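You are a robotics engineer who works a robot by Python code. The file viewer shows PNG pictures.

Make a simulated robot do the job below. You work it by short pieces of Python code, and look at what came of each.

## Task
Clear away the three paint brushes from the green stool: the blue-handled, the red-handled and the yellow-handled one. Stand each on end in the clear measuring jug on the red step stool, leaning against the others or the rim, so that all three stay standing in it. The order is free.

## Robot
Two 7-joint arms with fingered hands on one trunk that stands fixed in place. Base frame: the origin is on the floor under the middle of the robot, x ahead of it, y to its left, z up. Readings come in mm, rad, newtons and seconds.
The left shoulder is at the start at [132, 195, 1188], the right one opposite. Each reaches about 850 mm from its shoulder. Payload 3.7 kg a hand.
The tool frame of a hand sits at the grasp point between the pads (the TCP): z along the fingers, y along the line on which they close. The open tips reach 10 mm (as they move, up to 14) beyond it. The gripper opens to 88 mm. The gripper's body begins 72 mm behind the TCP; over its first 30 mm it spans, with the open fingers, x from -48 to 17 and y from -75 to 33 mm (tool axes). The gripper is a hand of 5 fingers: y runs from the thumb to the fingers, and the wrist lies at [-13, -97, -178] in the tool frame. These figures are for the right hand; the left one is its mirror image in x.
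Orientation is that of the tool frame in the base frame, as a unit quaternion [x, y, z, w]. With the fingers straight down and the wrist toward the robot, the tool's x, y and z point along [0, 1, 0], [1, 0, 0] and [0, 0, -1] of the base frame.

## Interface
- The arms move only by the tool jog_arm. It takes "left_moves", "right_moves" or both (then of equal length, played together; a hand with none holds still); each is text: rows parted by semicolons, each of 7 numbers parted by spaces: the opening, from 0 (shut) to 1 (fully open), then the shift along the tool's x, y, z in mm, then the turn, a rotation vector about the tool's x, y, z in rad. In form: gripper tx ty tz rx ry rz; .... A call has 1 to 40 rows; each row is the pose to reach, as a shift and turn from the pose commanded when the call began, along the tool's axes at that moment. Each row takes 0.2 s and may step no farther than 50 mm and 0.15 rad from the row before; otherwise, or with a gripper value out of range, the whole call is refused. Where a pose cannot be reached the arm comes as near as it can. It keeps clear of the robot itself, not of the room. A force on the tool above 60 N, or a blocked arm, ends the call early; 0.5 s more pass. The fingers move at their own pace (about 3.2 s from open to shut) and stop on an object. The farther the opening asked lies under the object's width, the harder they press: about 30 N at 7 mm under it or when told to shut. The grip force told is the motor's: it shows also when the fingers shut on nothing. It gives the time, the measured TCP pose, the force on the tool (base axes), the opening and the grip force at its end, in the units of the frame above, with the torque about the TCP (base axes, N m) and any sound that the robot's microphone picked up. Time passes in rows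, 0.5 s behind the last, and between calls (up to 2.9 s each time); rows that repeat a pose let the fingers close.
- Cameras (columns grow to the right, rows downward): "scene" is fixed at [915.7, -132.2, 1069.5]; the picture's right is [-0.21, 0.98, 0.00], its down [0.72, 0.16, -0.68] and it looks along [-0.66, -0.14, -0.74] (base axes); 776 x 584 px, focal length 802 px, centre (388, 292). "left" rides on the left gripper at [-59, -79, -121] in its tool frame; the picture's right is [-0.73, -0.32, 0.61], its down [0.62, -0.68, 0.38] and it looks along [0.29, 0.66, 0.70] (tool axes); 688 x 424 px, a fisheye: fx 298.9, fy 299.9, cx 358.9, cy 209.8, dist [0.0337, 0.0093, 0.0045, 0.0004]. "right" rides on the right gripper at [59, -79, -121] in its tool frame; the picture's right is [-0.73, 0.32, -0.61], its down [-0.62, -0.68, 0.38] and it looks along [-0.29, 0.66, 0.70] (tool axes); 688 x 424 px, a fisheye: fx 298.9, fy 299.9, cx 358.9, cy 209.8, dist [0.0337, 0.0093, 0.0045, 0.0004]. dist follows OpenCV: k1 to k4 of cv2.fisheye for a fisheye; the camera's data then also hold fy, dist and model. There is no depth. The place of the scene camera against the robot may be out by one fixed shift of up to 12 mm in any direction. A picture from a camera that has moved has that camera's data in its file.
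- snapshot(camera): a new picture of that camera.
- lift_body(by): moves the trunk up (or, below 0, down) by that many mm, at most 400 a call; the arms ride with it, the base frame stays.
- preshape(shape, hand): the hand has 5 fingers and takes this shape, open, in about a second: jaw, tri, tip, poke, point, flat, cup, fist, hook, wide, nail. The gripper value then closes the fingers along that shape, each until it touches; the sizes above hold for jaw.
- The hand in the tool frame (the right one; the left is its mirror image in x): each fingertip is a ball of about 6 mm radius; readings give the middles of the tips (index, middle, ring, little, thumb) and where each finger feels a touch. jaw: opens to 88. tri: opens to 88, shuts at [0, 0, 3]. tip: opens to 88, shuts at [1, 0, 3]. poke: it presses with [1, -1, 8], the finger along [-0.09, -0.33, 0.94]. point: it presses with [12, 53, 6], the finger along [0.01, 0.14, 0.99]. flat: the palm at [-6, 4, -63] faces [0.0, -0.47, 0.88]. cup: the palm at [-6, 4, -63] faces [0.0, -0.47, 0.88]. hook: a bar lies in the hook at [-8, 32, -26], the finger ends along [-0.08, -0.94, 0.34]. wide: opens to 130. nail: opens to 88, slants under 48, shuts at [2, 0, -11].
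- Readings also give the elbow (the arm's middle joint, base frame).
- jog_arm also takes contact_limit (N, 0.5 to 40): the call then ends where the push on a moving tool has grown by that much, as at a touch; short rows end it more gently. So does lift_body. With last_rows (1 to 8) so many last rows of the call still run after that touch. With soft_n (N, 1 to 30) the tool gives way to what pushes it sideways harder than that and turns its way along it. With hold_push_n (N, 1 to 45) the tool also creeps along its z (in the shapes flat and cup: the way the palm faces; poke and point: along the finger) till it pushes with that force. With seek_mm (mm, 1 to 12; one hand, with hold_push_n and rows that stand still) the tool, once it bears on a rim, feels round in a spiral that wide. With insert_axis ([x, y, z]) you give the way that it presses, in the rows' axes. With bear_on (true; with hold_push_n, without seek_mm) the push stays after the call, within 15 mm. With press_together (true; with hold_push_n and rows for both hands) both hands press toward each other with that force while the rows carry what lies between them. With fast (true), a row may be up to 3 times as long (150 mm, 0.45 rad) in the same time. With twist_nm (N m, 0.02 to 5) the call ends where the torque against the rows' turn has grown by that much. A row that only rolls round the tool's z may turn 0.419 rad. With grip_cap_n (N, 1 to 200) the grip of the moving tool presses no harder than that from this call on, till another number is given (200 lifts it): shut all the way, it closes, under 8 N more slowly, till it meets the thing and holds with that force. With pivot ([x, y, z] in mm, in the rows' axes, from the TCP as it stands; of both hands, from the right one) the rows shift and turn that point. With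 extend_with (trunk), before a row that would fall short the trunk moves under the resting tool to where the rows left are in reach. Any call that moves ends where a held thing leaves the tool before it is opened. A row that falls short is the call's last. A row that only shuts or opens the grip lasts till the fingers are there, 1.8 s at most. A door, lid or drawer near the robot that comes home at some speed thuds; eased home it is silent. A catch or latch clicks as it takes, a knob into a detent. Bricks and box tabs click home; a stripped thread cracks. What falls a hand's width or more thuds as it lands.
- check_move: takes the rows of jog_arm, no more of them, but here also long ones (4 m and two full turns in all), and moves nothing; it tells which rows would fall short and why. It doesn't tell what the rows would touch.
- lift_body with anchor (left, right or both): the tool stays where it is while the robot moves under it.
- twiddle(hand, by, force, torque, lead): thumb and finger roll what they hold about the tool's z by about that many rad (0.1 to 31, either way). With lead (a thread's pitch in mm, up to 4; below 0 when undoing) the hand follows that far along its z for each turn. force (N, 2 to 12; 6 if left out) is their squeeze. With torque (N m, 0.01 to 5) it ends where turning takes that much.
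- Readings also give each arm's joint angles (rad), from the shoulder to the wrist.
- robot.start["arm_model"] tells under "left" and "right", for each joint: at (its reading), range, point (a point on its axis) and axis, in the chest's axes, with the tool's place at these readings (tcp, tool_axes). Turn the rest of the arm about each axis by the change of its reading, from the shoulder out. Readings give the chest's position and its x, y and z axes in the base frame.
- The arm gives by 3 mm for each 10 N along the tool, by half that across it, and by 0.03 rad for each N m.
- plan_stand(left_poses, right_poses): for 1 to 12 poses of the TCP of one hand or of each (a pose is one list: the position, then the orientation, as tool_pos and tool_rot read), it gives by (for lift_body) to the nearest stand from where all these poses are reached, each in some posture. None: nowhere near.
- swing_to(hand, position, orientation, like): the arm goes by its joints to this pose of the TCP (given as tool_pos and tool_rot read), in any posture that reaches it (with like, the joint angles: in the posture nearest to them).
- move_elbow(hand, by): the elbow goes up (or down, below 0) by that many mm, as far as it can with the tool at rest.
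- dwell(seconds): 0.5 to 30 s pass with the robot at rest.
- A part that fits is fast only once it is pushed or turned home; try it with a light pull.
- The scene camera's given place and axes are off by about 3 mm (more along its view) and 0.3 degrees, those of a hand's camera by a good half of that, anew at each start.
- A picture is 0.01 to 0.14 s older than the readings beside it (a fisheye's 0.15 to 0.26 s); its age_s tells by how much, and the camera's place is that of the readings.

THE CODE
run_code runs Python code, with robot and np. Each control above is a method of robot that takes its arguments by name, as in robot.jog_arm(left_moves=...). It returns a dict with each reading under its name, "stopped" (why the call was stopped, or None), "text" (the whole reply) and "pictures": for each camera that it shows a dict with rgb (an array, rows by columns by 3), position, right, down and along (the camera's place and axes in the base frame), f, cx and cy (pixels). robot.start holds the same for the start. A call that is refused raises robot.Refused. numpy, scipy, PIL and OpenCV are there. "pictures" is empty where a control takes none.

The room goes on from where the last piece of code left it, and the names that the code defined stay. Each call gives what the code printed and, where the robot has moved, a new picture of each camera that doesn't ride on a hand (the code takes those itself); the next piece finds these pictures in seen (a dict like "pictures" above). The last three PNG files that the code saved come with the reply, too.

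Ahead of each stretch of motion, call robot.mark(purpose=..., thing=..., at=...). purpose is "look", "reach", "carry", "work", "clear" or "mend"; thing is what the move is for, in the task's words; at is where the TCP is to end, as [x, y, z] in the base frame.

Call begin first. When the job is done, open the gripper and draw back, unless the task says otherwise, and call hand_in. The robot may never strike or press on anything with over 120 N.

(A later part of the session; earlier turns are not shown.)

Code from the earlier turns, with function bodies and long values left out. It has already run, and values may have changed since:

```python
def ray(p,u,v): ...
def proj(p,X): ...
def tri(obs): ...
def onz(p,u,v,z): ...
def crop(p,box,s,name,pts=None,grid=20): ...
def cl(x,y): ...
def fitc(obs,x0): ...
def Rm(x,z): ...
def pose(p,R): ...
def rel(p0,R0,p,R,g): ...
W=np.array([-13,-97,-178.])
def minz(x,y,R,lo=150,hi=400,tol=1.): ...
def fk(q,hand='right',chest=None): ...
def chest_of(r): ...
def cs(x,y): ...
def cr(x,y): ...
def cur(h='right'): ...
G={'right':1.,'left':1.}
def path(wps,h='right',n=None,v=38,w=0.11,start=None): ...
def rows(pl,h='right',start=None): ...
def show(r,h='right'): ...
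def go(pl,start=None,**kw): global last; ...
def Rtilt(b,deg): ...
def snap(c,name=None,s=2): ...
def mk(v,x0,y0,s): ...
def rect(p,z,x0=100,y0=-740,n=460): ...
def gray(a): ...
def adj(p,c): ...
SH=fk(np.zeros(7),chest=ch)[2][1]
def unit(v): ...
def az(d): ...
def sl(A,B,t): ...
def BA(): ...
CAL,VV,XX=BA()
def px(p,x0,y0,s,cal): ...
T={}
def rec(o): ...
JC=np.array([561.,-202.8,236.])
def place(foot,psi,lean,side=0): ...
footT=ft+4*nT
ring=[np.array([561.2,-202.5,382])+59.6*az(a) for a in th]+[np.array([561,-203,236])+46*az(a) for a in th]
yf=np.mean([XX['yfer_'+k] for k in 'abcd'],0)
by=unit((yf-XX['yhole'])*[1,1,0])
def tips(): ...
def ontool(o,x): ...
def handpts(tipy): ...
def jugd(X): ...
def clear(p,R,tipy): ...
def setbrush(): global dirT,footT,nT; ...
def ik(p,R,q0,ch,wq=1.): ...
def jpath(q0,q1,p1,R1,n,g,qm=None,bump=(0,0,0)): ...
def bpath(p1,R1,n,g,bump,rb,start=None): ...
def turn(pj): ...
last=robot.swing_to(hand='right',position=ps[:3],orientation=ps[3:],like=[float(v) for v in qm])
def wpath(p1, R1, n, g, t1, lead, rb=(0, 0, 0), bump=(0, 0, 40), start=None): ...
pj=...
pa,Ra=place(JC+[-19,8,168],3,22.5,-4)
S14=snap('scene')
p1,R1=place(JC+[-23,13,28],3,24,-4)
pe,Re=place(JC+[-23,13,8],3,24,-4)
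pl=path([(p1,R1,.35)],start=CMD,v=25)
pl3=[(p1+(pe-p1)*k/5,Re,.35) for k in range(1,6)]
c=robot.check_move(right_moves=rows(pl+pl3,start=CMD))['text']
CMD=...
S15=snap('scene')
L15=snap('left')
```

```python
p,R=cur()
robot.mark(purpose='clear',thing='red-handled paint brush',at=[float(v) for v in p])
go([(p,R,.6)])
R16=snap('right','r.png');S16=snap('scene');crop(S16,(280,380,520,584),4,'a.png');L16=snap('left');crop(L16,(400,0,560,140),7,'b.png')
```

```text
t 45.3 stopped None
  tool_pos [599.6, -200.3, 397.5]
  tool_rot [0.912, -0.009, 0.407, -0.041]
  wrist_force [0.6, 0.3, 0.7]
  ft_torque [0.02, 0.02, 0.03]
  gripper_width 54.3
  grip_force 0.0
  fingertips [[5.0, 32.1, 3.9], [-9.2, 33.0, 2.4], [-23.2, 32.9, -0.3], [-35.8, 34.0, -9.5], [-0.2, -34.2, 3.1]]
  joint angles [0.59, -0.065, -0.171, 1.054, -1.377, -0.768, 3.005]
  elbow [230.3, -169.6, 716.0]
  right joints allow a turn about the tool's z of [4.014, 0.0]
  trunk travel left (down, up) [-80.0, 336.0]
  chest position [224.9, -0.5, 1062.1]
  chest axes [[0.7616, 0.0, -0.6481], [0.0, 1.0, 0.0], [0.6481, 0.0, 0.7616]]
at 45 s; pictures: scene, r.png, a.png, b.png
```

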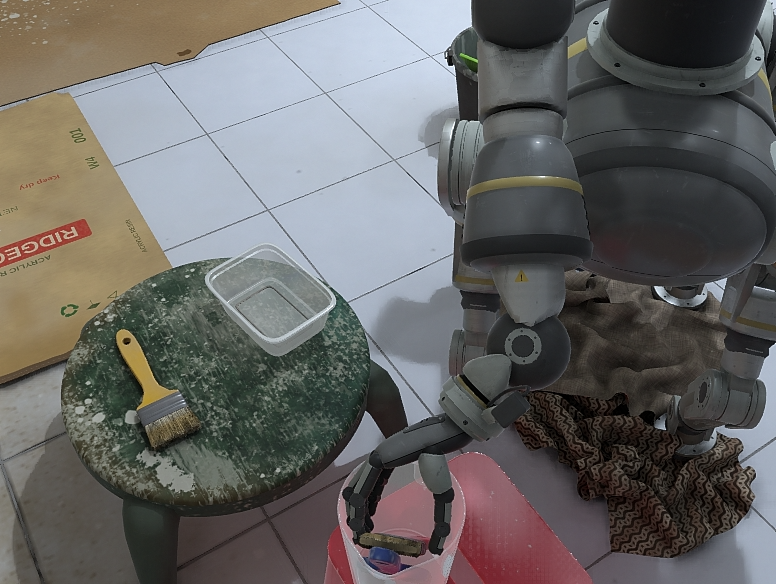

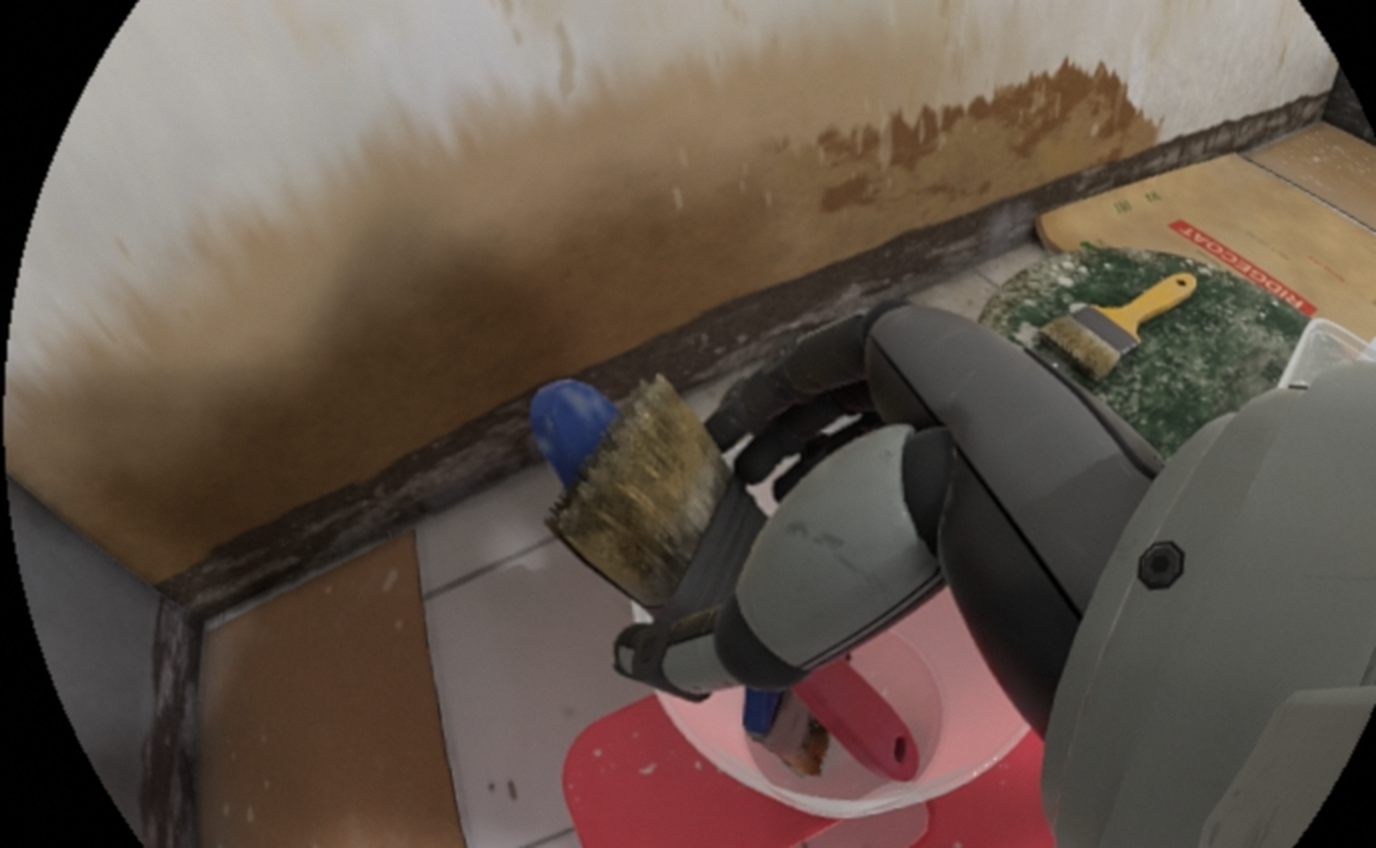

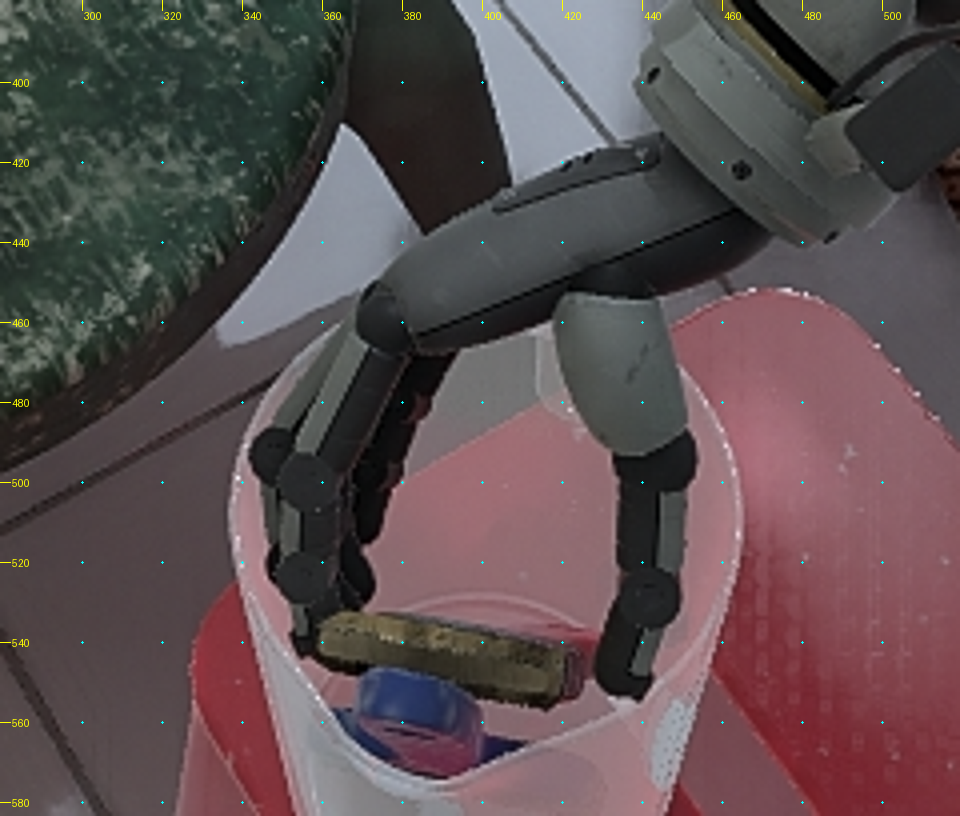

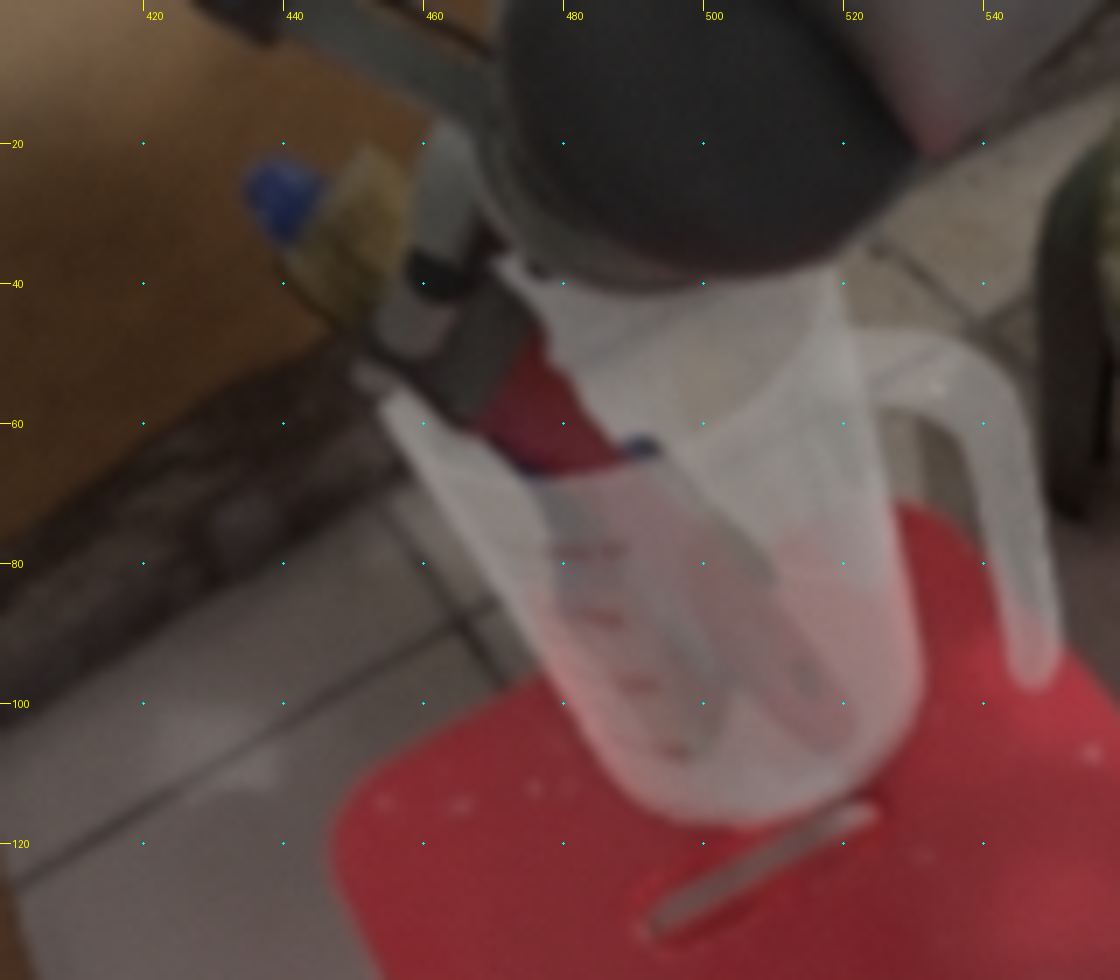

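```python
Ry_=Rtilt(by,14);gy=yf+by*7-8*Ry_[:,1];gy[2]=211
print(gy,np.linalg.norm(gy+Ry_@W-SH))
p,R=cur();pre=gy+[0,0,80]-Ry_[:,2]*28
pl=[(p+np.array([-.62,0.03,.78])*d,R,.6) for d in (3,9,18,32,52)]
G['right']=.6
pl+=path([((520,-270,480),sl(R,Ry_,.25),.8),((445,-450,410),sl(R,Ry_,.8),1),(pre,Ry_,1)],start=pl[-1][:2])[1:]
print(robot.check_move(right_moves=rows(pl))['text'])
for a,B,g in pl: print(a.round(),round(g,2),clear(a,B,6+44*g))
```

```text
[ 405.598 -536.111  211.   ] 639.5484333728715
right hand would fall short: row 5 (row 5: the arm would meet the robot's body; short by 10.0 mm and 0.0 rad; another posture of the arm reaches the last pose; with extend_with the robot looks for a place from which the rows are in reach)
right fingertips at the last pose, as now bent (base frame): [[438.0, -551.0, 313.0], [428.0, -561.0, 318.0], [419.0, -570.0, 324.0], [413.0, -578.0, 337.0], [387.0, -507.0, 316.0]]
[ 598. -200.  400.] 0.6 (np.float64(4.3), array([-9., 46., -4.]))
[ 594. -200.  405.] 0.6 (np.float64(9.3), array([-9., 46., -4.]))
[ 588. -200.  412.] 0.6 (np.float64(14.6), array([-23.,  44.,  -8.]))
[ 580. -199.  422.] 0.6 (np.float64(23.2), array([-38.,  35., -22.]))
[ 567. -199.  438.] 0.6 (np.float64(32.4), array([-36.,  34., -12.]))
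[ 549. -223.  460.] 0.67 (np.float64(53.9), array([-36.,  37., -10.]))
[ 535. -245.  474.] 0.73 (np.float64(76.4), array([-23.,  38.,   0.]))
[ 522. -267.  480.] 0.79 (np.float64(87.1), array([  0., -41.,   3.]))
[ 510. -290.  479.] 0.82 (np.float64(86.1), array([  0., -42.,   3.]))
[ 499. -314.  474.] 0.85 (np.float64(88.9), array([  0., -43.,   3.]))
[ 489. -339.  466.] 0.88 (np.float64(97.2), array([  0., -45.,   3.]))
[ 479. -364.  456.] 0.9 (np.float64(111.0), array([  0., -46.,   3.]))
[ 469. -389.  445.] 0.93 (np.float64(129.4), array([  0., -47.,   3.]))
[ 459. -414.  431.] 0.96 (np.float64(151.2), array([  0., -48.,   3.]))
[ 450. -438.  417.] 0.99 (np.float64(175.3), array([  0., -49.,   3.]))
[ 440. -461.  402.] 1.0 (np.float64(199.8), array([  0., -50., -11.]))
[ 431. -484.  380.] 1.0 (np.float64(220.5), array([ -13.,  -60., -128.]))
[ 421. -506.  353.] 1.0 (np.float64(226.3), array([ -13.,  -67., -138.]))
[ 414. -523.  330.] 1.0 (np.float64(230.2), array([ -13.,  -82., -158.]))
[ 410. -531.  318.] 1.0 (np.float64(231.8), array([ -13.,  -90., -168.]))
at 45 s; pictures: scene
```

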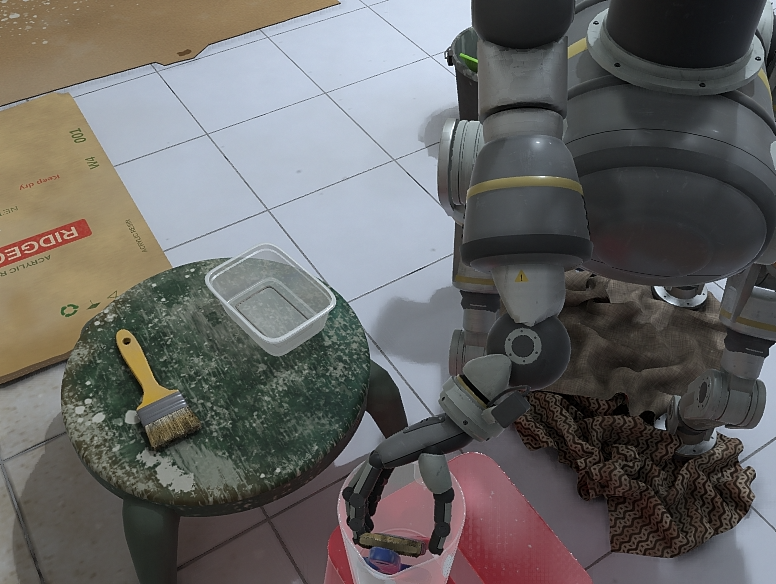

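```python
pl=[(p+np.array(d),R,.6) for d in [(-2,0,3),(-6,0,8),(-11,0,17),(-17,-2,31),(-24,-8,50)]]
pl+=path([((535,-280,480),sl(R,Ry_,.25),.8),((447,-450,410),sl(R,Ry_,.8),1),(pre,Ry_,1)],start=pl[-1][:2])[1:]
c=robot.check_move(right_moves=rows(pl))['text'];print(c)
if c.startswith('every'):
    robot.mark(purpose='reach',thing='yellow-handled paint brush',at=[float(v) for v in gy])
    go(pl)
    if not last['stopped']:
        last=robot.lift_body(by=-80);show(last)
    R17=snap('right');S17=snap('scene');L17=snap('left');crop(L17,(400,0,560,140),7,'c.png')
    kp=[XX[k] for k in XX if k[0]=='y']
    crop(adj(S17,CAL['S']),(90,320,490,584),3,'a.png',pts=tips()+kp+ring)
    crop(adj(R17,CAL['R']),(160,100,460,424),4,'b.png',pts=tips()+kp)
```

```text
every row is in reach
right fingertips at the last pose, as now bent (base frame): [[438.0, -551.0, 313.0], [428.0, -561.0, 318.0], [419.0, -570.0, 324.0], [413.0, -578.0, 337.0], [387.0, -507.0, 316.0]]
t 50.1 stopped None
  tool_pos [411.7, -529.9, 317.8]
  tool_rot [0.917, 0.38, -0.112, 0.046]
  wrist_force [0.5, -0.4, 0.3]
  ft_torque [0.02, -0.03, -0.03]
  gripper_width 82.2
  grip_force 0.1
  fingertips [[4.2, 49.0, 1.9], [-9.4, 49.5, 3.0], [-22.6, 50.2, 0.2], [-35.3, 47.9, -17.0], [0.4, -51.1, 0.8]]
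  joint angles [0.597, 0.599, -0.494, 0.724, -0.51, -0.457, 1.782]
  elbow [235.9, -371.2, 765.6]
  right joints allow a turn about the tool's z of [0.873, -0.873]
  trunk travel left (down, up) [-80.0, 336.0]
  chest position [223.9, 0.7, 1062.7]
  chest axes [[0.7611, 0.0, -0.6486], [0.0, 1.0, 0.0], [0.6486, 0.0, 0.7611]]
t 51.7 stopped None
  tool_pos [411.6, -531.5, 239.3]
  tool_rot [0.918, 0.378, -0.112, 0.045]
  wrist_force [1.4, 0.6, -0.8]
  ft_torque [0.02, -0.02, -0.02]
  gripper_width 82.2
  grip_force 0.1
  fingertips [[4.2, 49.0, 1.9], [-9.4, 49.5, 3.0], [-22.6, 50.2, 0.2], [-35.3, 47.9, -17.0], [0.4, -51.1, 0.8]]
  joint angles [0.667, 0.363, 0.204, 0.799, -0.672, -0.297, 1.283]
  elbow [228.3, -320.7, 666.4]
  trunk travel left (down, up) [0.0, 416.0]
  chest position [270.3, -0.3, 985.7]
  chest axes [[0.6003, 0.0, -0.7997], [0.0, 1.0, 0.0], [0.7997, 0.0, 0.6003]]
at 52 s; pictures: scene, c.png, a.png, b.png
```

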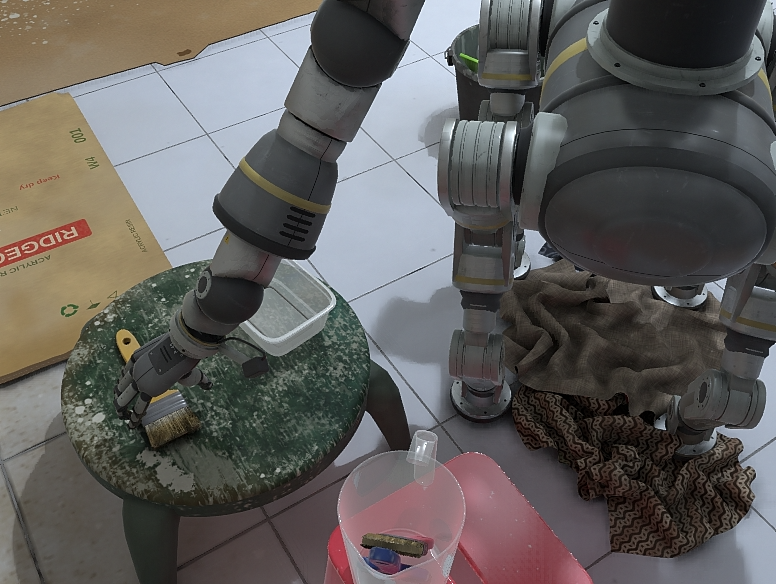

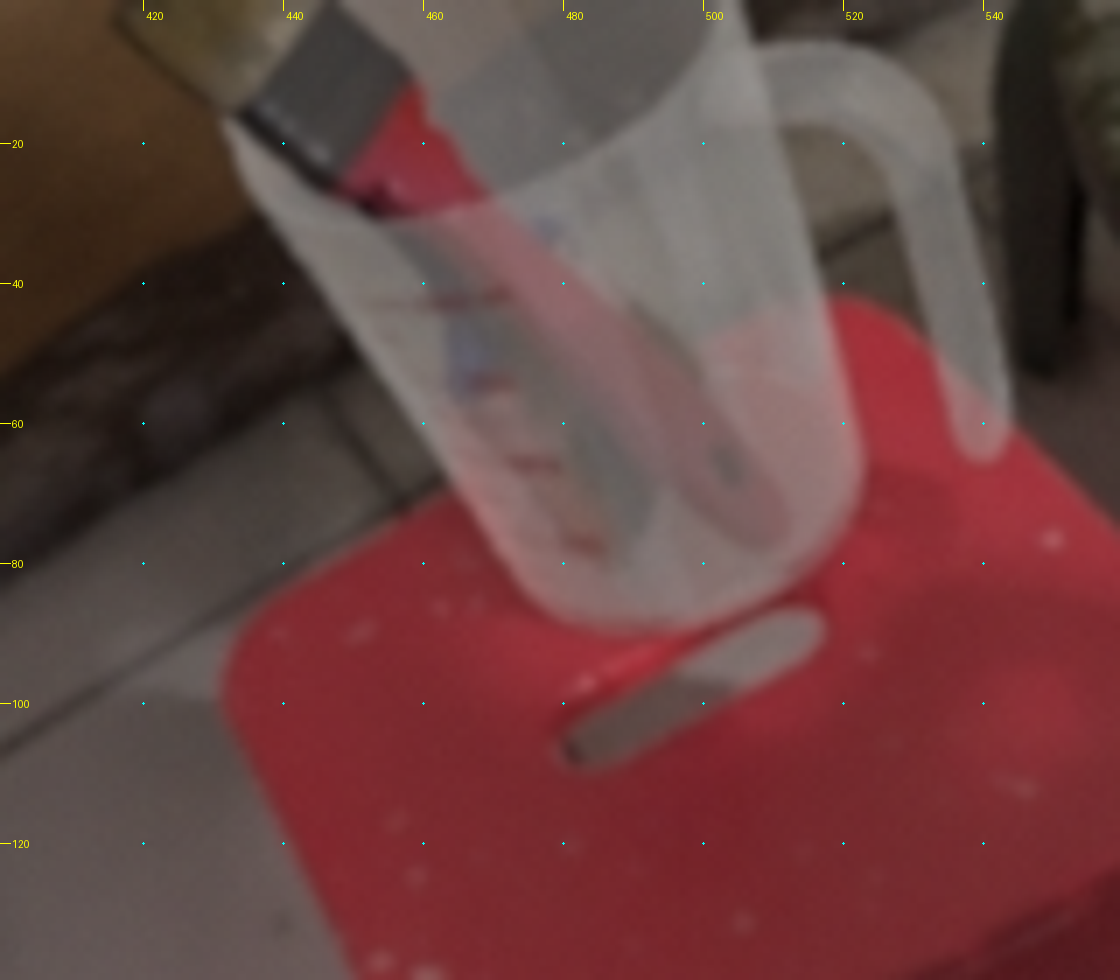

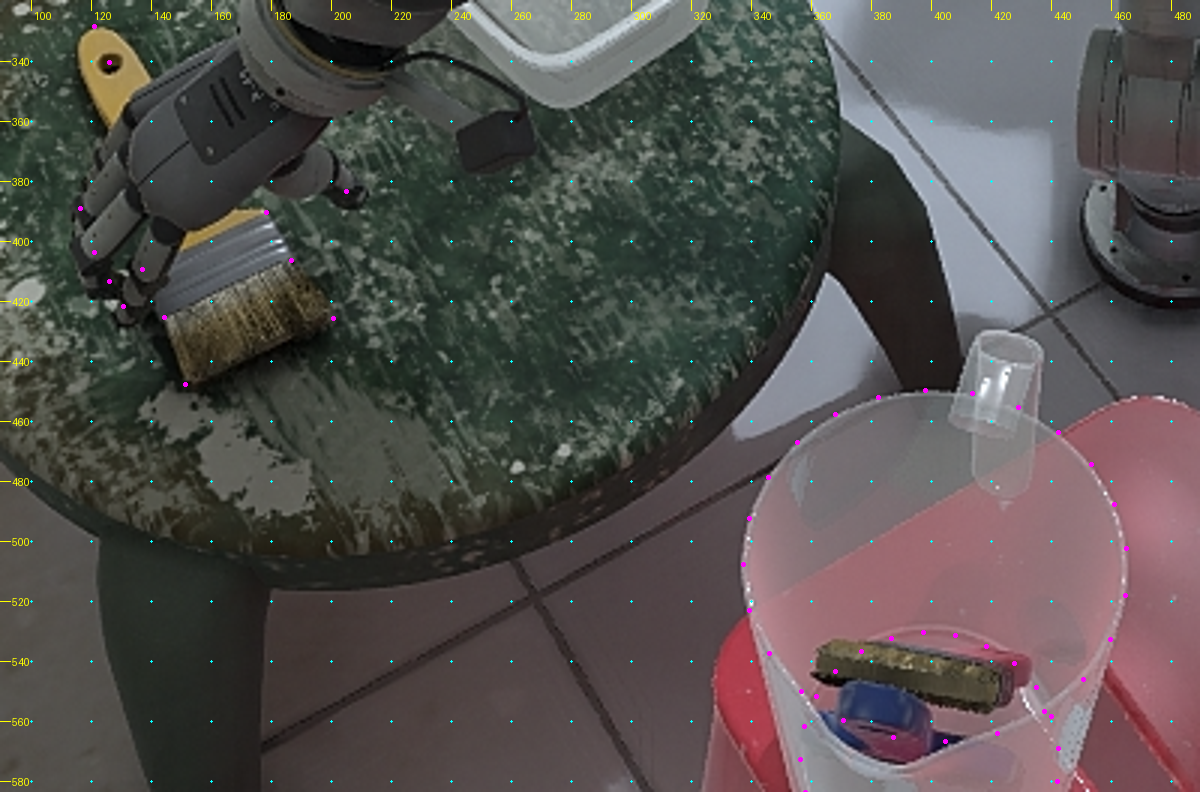

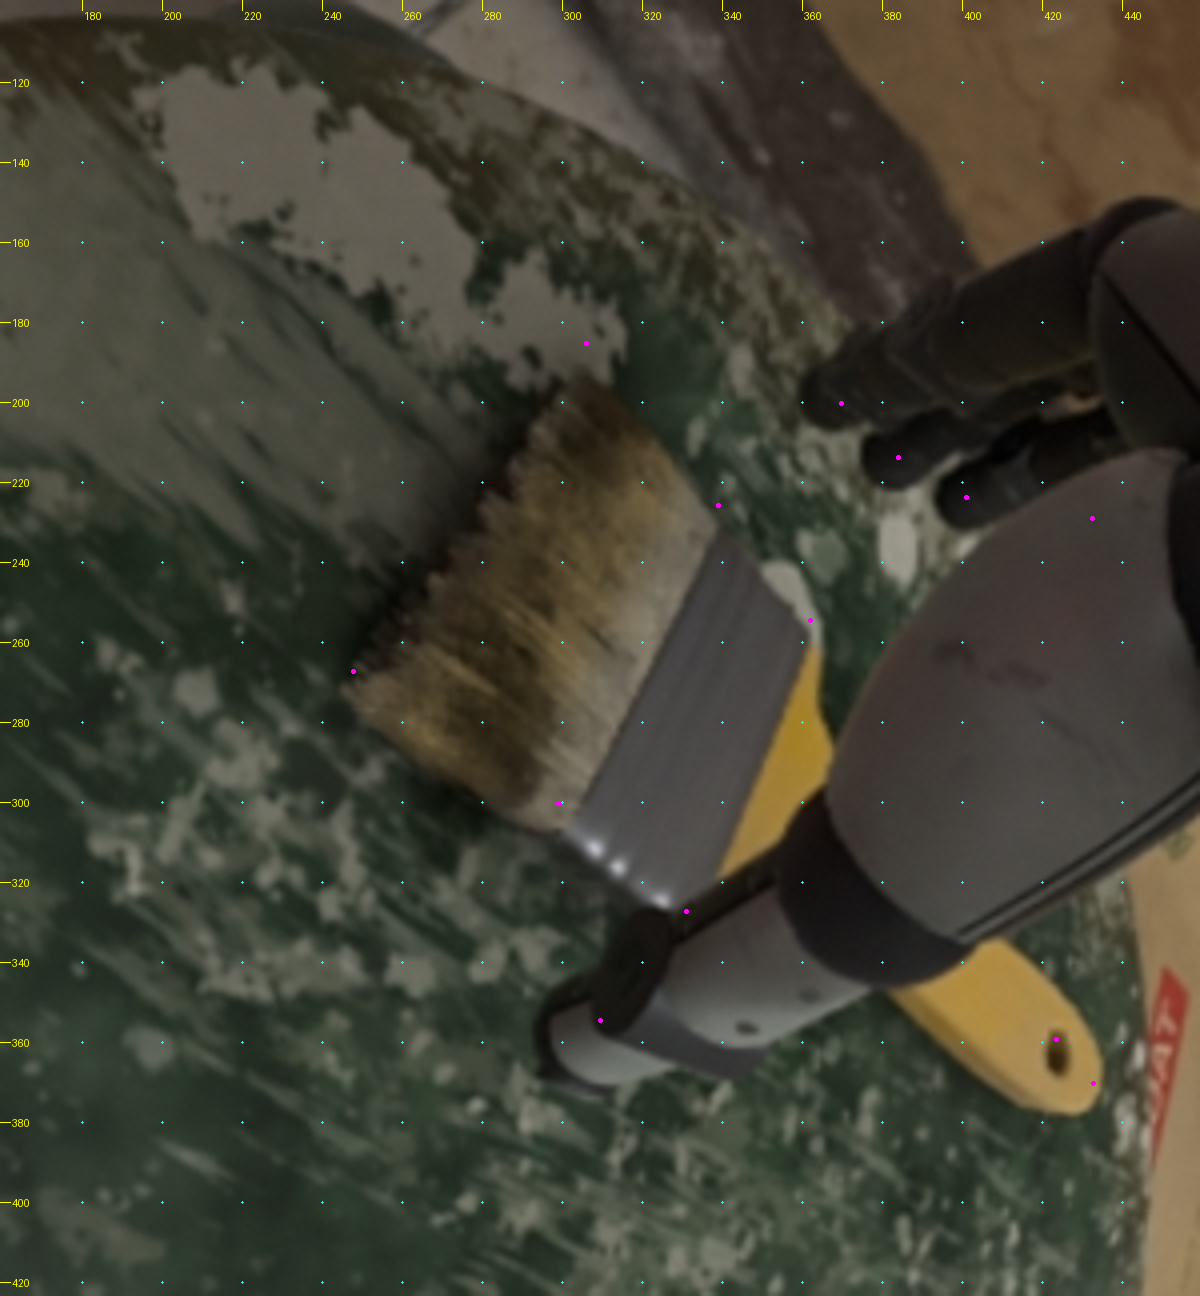

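```python
p,R=cur();g1=gy+[0,0,-.3]
pl=[(p+(g1-p)*s,Ry_,1) for s in (.16,.33,.5,.65,.78,.88,.95,1)]
c=robot.check_move(right_moves=rows(pl))['text'];print(c)
if c.startswith('every'):
    robot.mark(purpose='reach',thing='yellow-handled paint brush',at=[float(v) for v in g1])
    go(pl,contact_limit=3)
R18=snap('right');S18=snap('scene')
crop(adj(S18,CAL['S']),(100,340,240,470),7,'a.png',pts=tips()+kp)
crop(adj(R18,CAL['R']),(200,100,460,400),4,'b.png',pts=tips()+kp)
print(np.array(tips()))
```

```text
every row is in reach
right fingertips at the last pose, as now bent (base frame): [[443.0, -567.0, 207.0], [434.0, -577.0, 210.0], [425.0, -586.0, 216.0], [418.0, -591.0, 235.0], [369.0, -499.0, 209.0]]
t 56.3 stopped None
  tool_pos [405.9, -536.6, 210.2]
  tool_rot [0.917, 0.378, -0.113, 0.049]
  wrist_force [-0.6, 0.3, 0.1]
  ft_torque [0.01, 0.01, -0.03]
  gripper_width 82.2
  grip_force 0.1
  fingertips [[4.2, 49.0, 1.9], [-9.4, 49.5, 3.0], [-22.6, 50.2, 0.2], [-35.3, 47.9, -17.0], [0.4, -51.1, 0.8]]
  joint angles [0.881, 0.379, 0.152, 0.342, -1.719, -0.199, 2.318]
  elbow [297.3, -321.9, 663.2]
  right joints allow a turn about the tool's z of [0.349, 0.0]
  trunk travel left (down, up) [0.0, 416.0]
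  chest position [270.3, -0.3, 985.6]
  chest axes [[0.6002, 0.0, -0.7998], [0.0, 1.0, 0.0], [0.7998, 0.0, 0.6002]]
[[ 443.016 -568.812  207.548]
 [ 433.819 -578.647  209.81 ]
 [ 425.703 -587.667  215.756]
 [ 418.27  -591.69   235.529]
 [ 370.01  -500.231  209.099]]
at 57 s; pictures: scene, a.png, b.png
```

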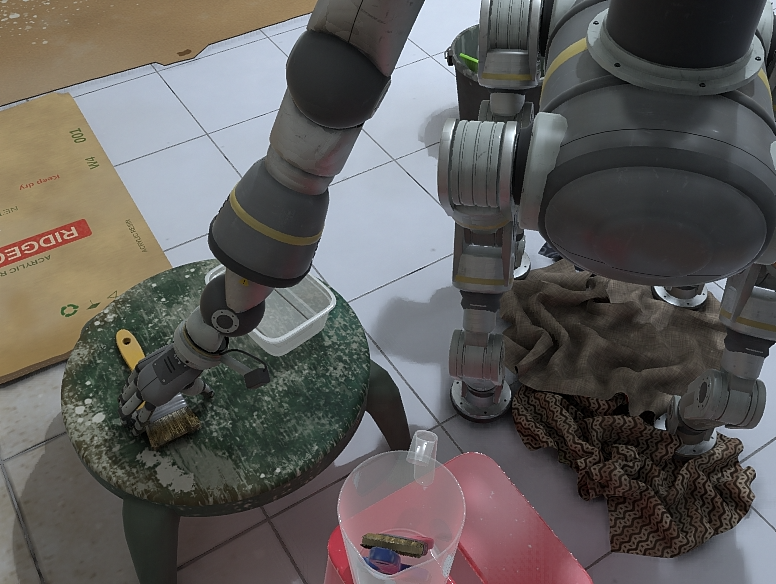

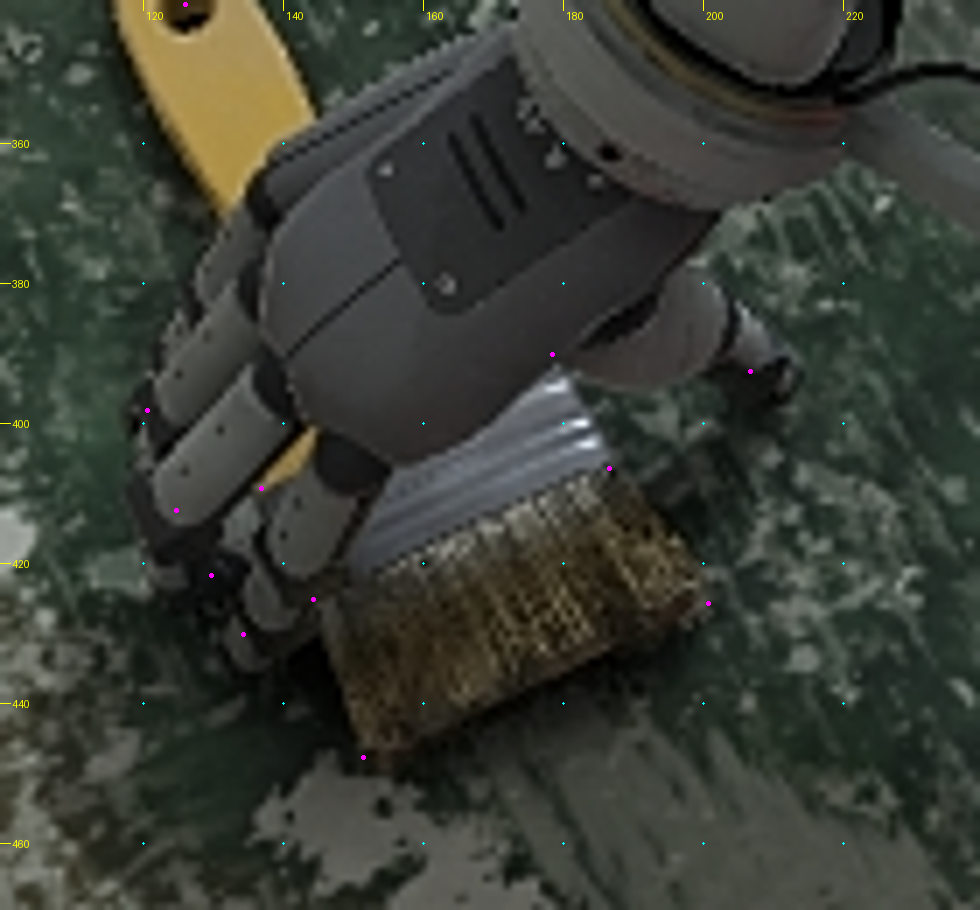

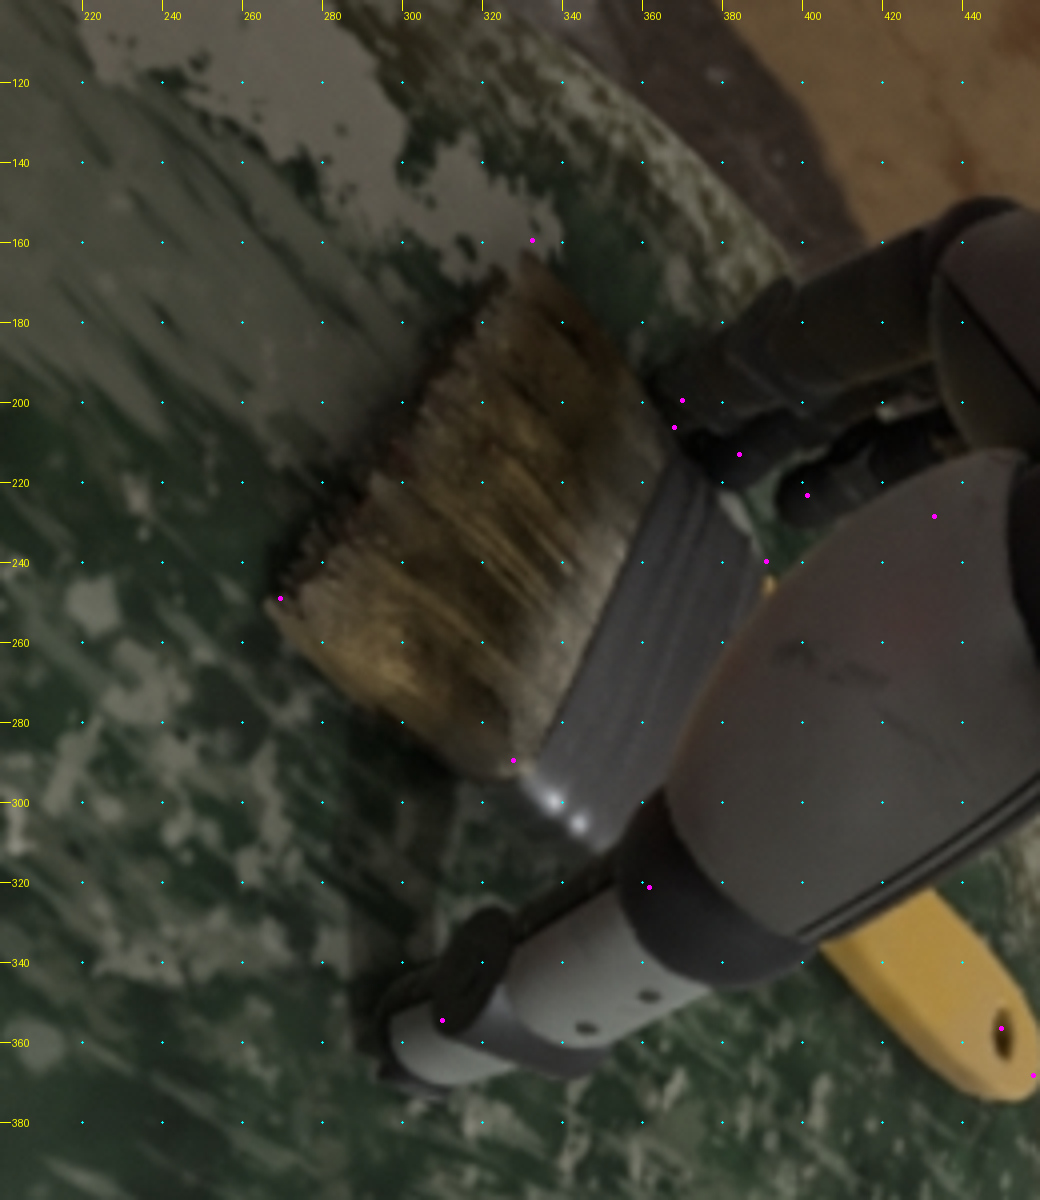

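```python
p,R=cur()
go([(p,R,.46)])
R19=snap('right','r.png')
if last['right_grip_force']>15 and last['right_gripper_width']>43:
    robot.mark(purpose='carry',thing='yellow-handled paint brush',at=[585,-200,405])
    p,R=cur()
    go([(p+np.array(d),R,.46) for d in [(0,1,5),(0,3,15),(1,8,30),(3,15,42),(4,19,48)]])
R20=snap('right','b.png');S20=snap('scene');crop(S20,(80,270,280,470),5,'a.png')
```

```text
t 60.1 stopped None
  tool_pos [406.1, -536.6, 210.1]
  tool_rot [0.918, 0.377, -0.114, 0.052]
  wrist_force [-0.8, 0.5, 5.8]
  ft_torque [-0.06, -0.07, -0.03]
  gripper_width 47.7
  grip_force 30.5
  fingertips [[4.6, 36.9, 3.8], [-8.5, 37.9, 2.7], [-23.1, 36.5, 0.5], [-35.4, 31.6, -10.6], [-0.1, -30.9, 2.7]]
  joint angles [0.878, 0.379, 0.154, 0.346, -1.717, -0.201, 2.318]
  elbow [297.9, -323.7, 661.3]
  right_touch [[5.3, 35.0, 3.3], [-9.5, 34.0, 2.4], [-22.3, 33.9, 3.6], None, [0.7, -27.7, 3.2]]
  right joints allow a turn about the tool's z of [0.349, 0.0]
  trunk travel left (down, up) [0.0, 416.0]
  chest position [270.1, -0.0, 985.7]
  chest axes [[0.6004, -0.0002, -0.7997], [0.0, 1.0, -0.0003], [0.7997, 0.0002, 0.6004]]
t 62.1 stopped None
  tool_pos [409.8, -515.9, 258.4]
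  tool_rot [0.917, 0.379, -0.113, 0.049]
  wrist_force [-1.1, 0.8, -1.7]
  ft_torque [-0.04, 0.0, -0.02]
  gripper_width 46.7
  grip_force 26.3
  fingertips [[4.6, 36.9, 3.8], [-8.5, 37.9, 2.7], [-22.9, 34.6, 0.6], [-34.1, 32.6, -9.6], [-0.1, -30.9, 2.7]]
  joint angles [0.553, 0.379, 0.147, 1.011, -0.559, -0.424, 1.25]
  elbow [198.8, -323.2, 674.0]
  right_touch [[4.4, 34.2, 3.0], [-8.5, 34.3, 2.6], [-22.4, 34.1, 4.9], None, [1.6, -28.0, 2.8]]
  right joints allow a turn about the tool's z of [1.571, -1.571]
  trunk travel left (down, up) [0.0, 416.0]
  chest position [270.4, -0.3, 985.4]
  chest axes [[0.5999, 0.0, -0.8001], [0.0, 1.0, 0.0], [0.8001, 0.0, 0.5999]]
at 62 s; pictures: scene, r.png, b.png, a.png
```

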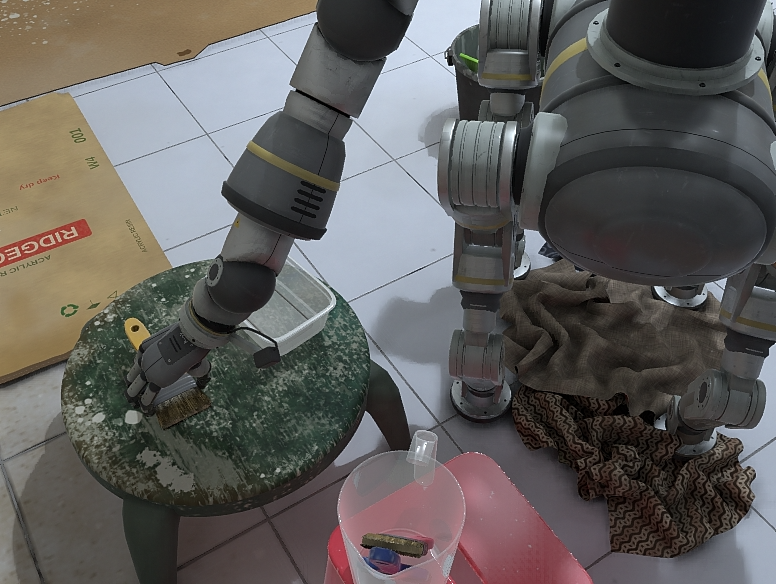

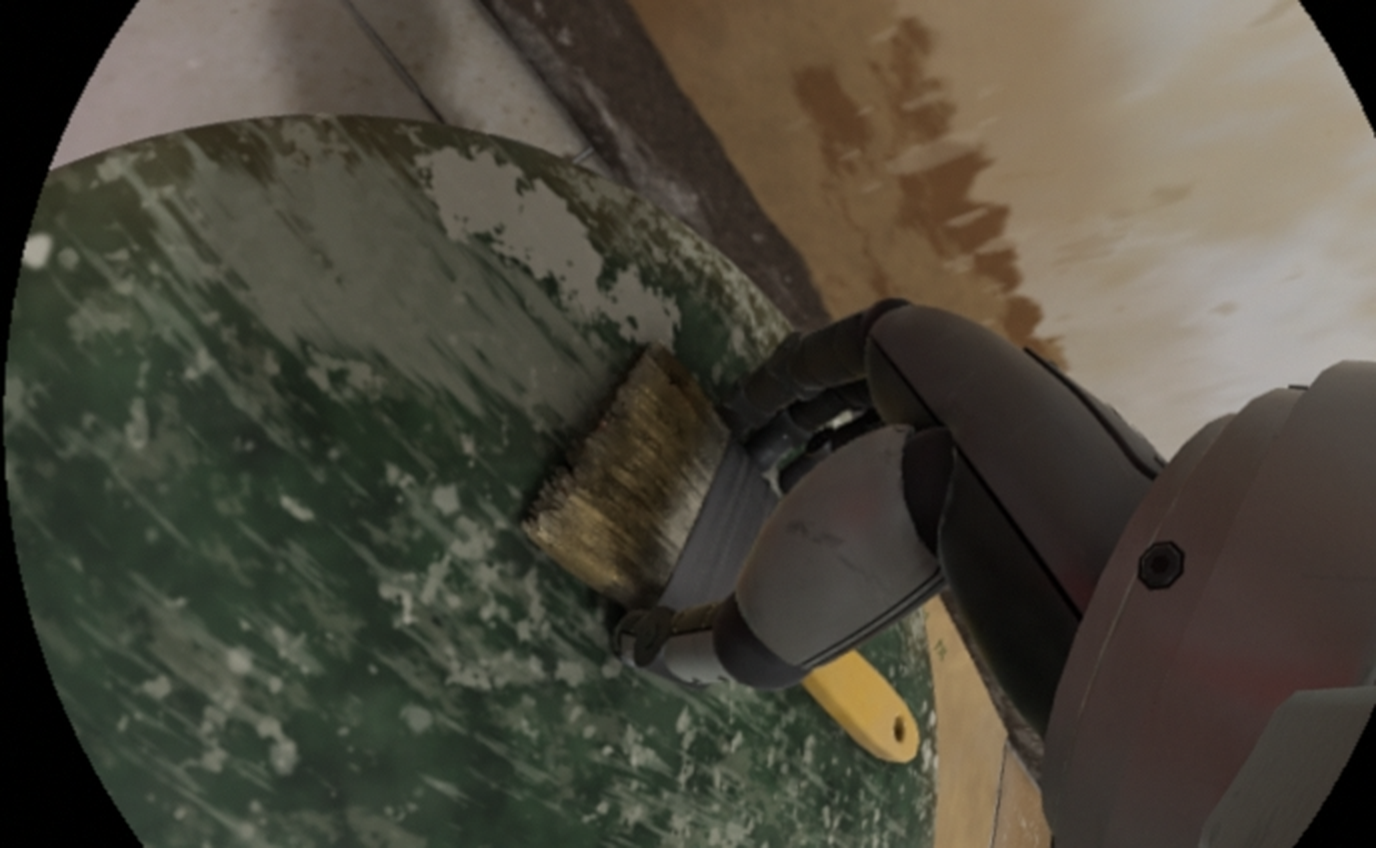

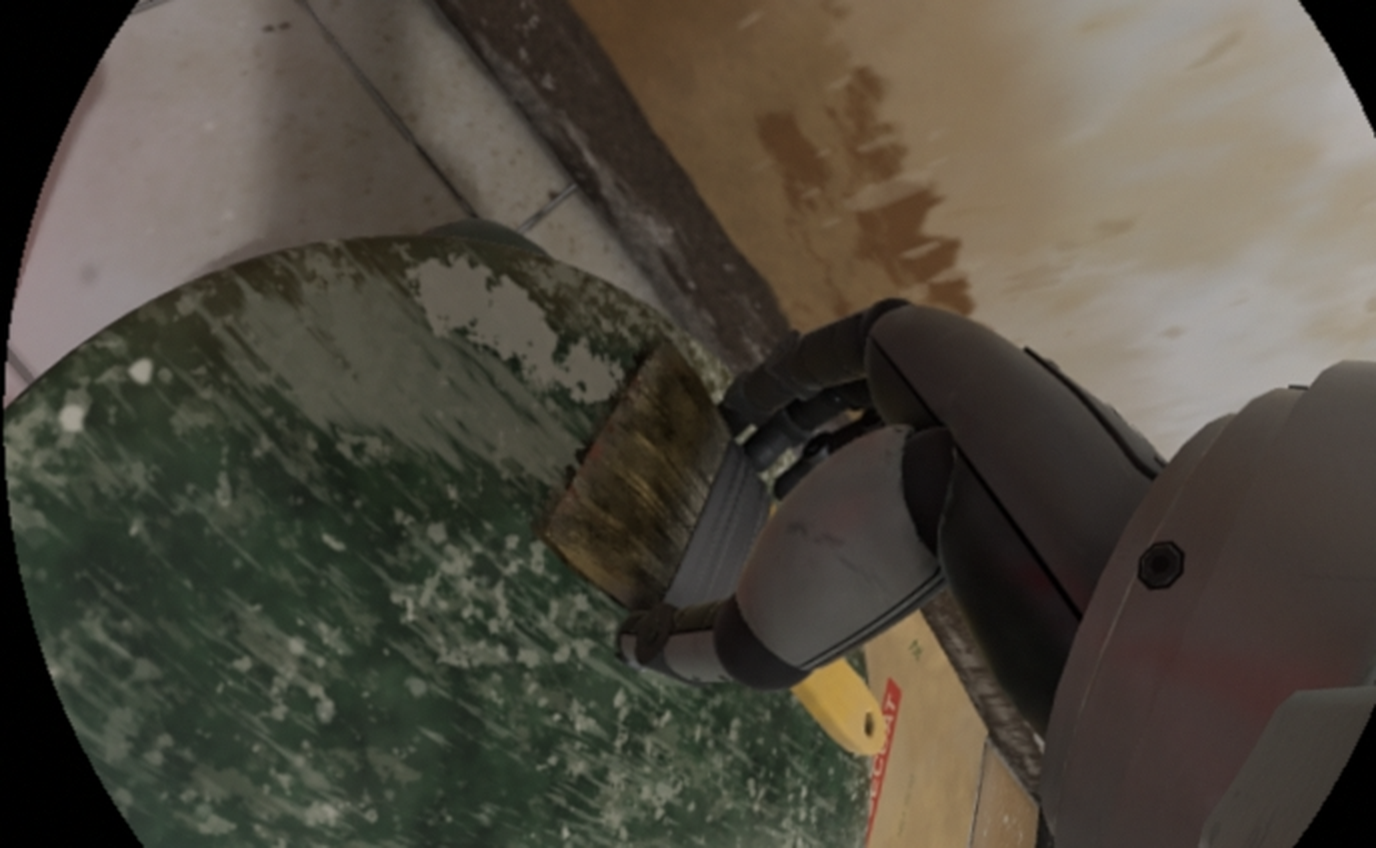

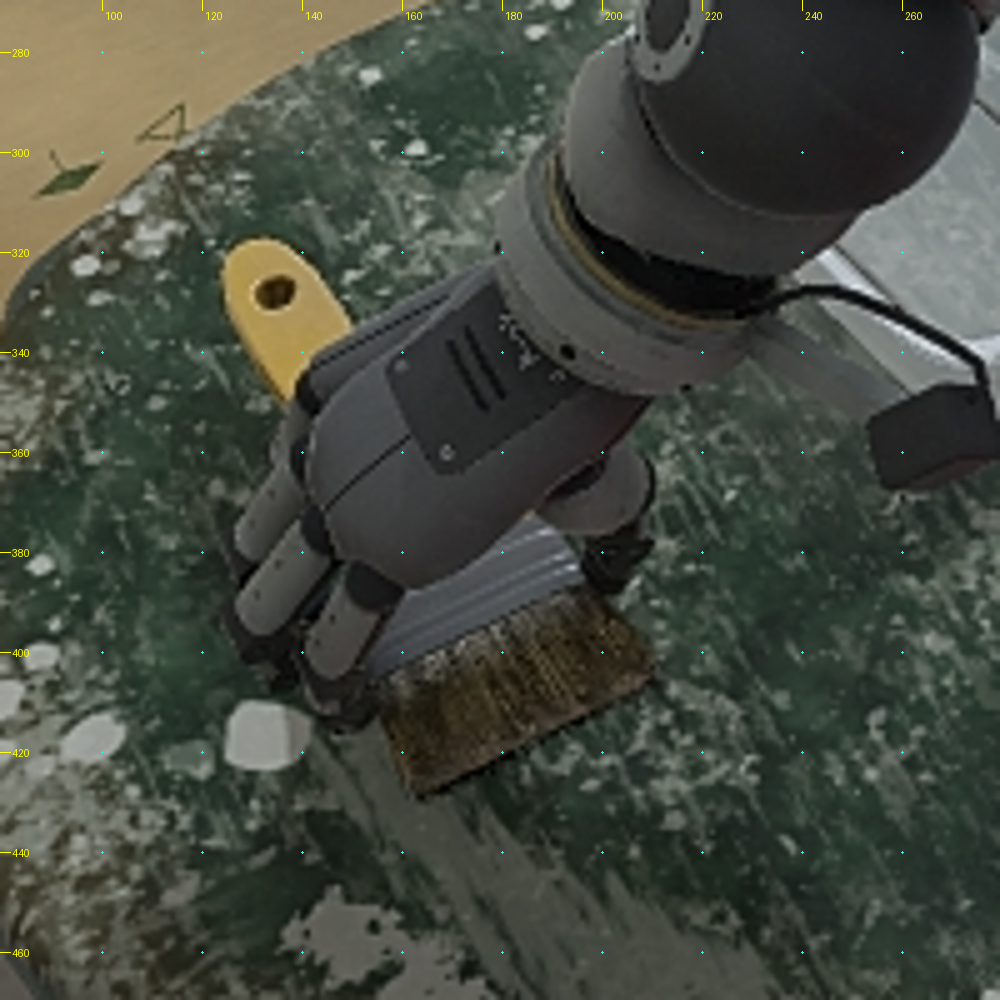

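```python
s=px(S20,80,270,5,'S');r=px(R20,0,0,2,'R');p,R=cur()
for k,o in {'hole':[s(275,292),r(869,723)],'ba':[s(415,790),r(665,338)],'bb':[s(655,672),r(540,528)]}.items():
    X,e=tri(o);T[k]=R.T@(X-p);print(k,X,e,T[k])
print(np.linalg.norm((T['ba']+T['bb'])/2-T['hole']),np.linalg.norm((XX['ybr_a']+XX['ybr_b'])/2-XX['yhole']))
setbrush()
s=px(S16,280,380,4,'S');r=px(R16,0,0,2,'R');l=px(L16,400,0,7,'L');l17=px(L17,400,0,7,'L')
print('red hole',tri([r(901,747),l(805,680),l17(724,466)]))
print('red end',tri([r(910,778),l(843,750),l17(778,545)]))
print('red top a',tri([r(662,373),s(322,632),l(372,148)]),'b',tri([r(549,520),s(562,672),l(280,250)]))
robot.mark(purpose='carry',thing='yellow-handled paint brush',at=[585,-200,405])
last=robot.lift_body(by=80);show(last)
```

```text
hole [ 314.3 -617.7  246.1] [0.6, 0.6] [-132.263    4.547   46.049]
ba [ 461.  -511.8  261.5] [1.4, 1.4] [ 37.226  33.277 -12.437]
bb [ 416.4 -468.7  259.1] [0.3, 0.3] [ 36.659 -28.744 -10.089]
178.66309775664368 181.73187110327896
[-154.94     5.001   57.951] [-0.947  0.013  0.321] [0.321 0.033 0.946]
red hole (array([ 532.1, -186.2,  268.1]), [1.2, 0.5, 1.1])
red end (array([ 522.9, -178.5,  248. ]), [0.2, 1.2, 1.1])
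red top a (array([ 617.6, -228.3,  422.7]), [1.7, 2.5, 1.0]) b (array([ 619.3, -176.2,  431.5]), [1.2, 2.6, 2.3])
t 63.6 stopped None
  tool_pos [408.5, -516.4, 337.5]
  tool_rot [0.916, 0.381, -0.113, 0.049]
  wrist_force [0.2, 0.4, -0.6]
  ft_torque [-0.01, 0.0, 0.01]
  gripper_width 46.7
  grip_force 26.7
  fingertips [[4.6, 36.9, 3.8], [-8.5, 37.9, 2.7], [-22.9, 34.6, 0.6], [-34.1, 32.6, -9.6], [-0.1, -30.9, 2.7]]
  joint angles [0.492, 0.218, 0.466, 0.941, -0.475, -0.349, 0.757]
  elbow [198.5, -279.2, 727.7]
  right_touch [[5.3, 33.9, 3.2], [-9.0, 34.4, 3.7], [-21.8, 34.2, 5.3], None, [1.1, -27.3, 3.1]]
  trunk travel left (down, up) [-80.0, 335.0]
  chest position [224.4, -0.2, 1062.1]
  chest axes [[0.7627, 0.0001, -0.6468], [0.0, 1.0, 0.0001], [0.6468, -0.0001, 0.7627]]
at 64 s; pictures: scene
```

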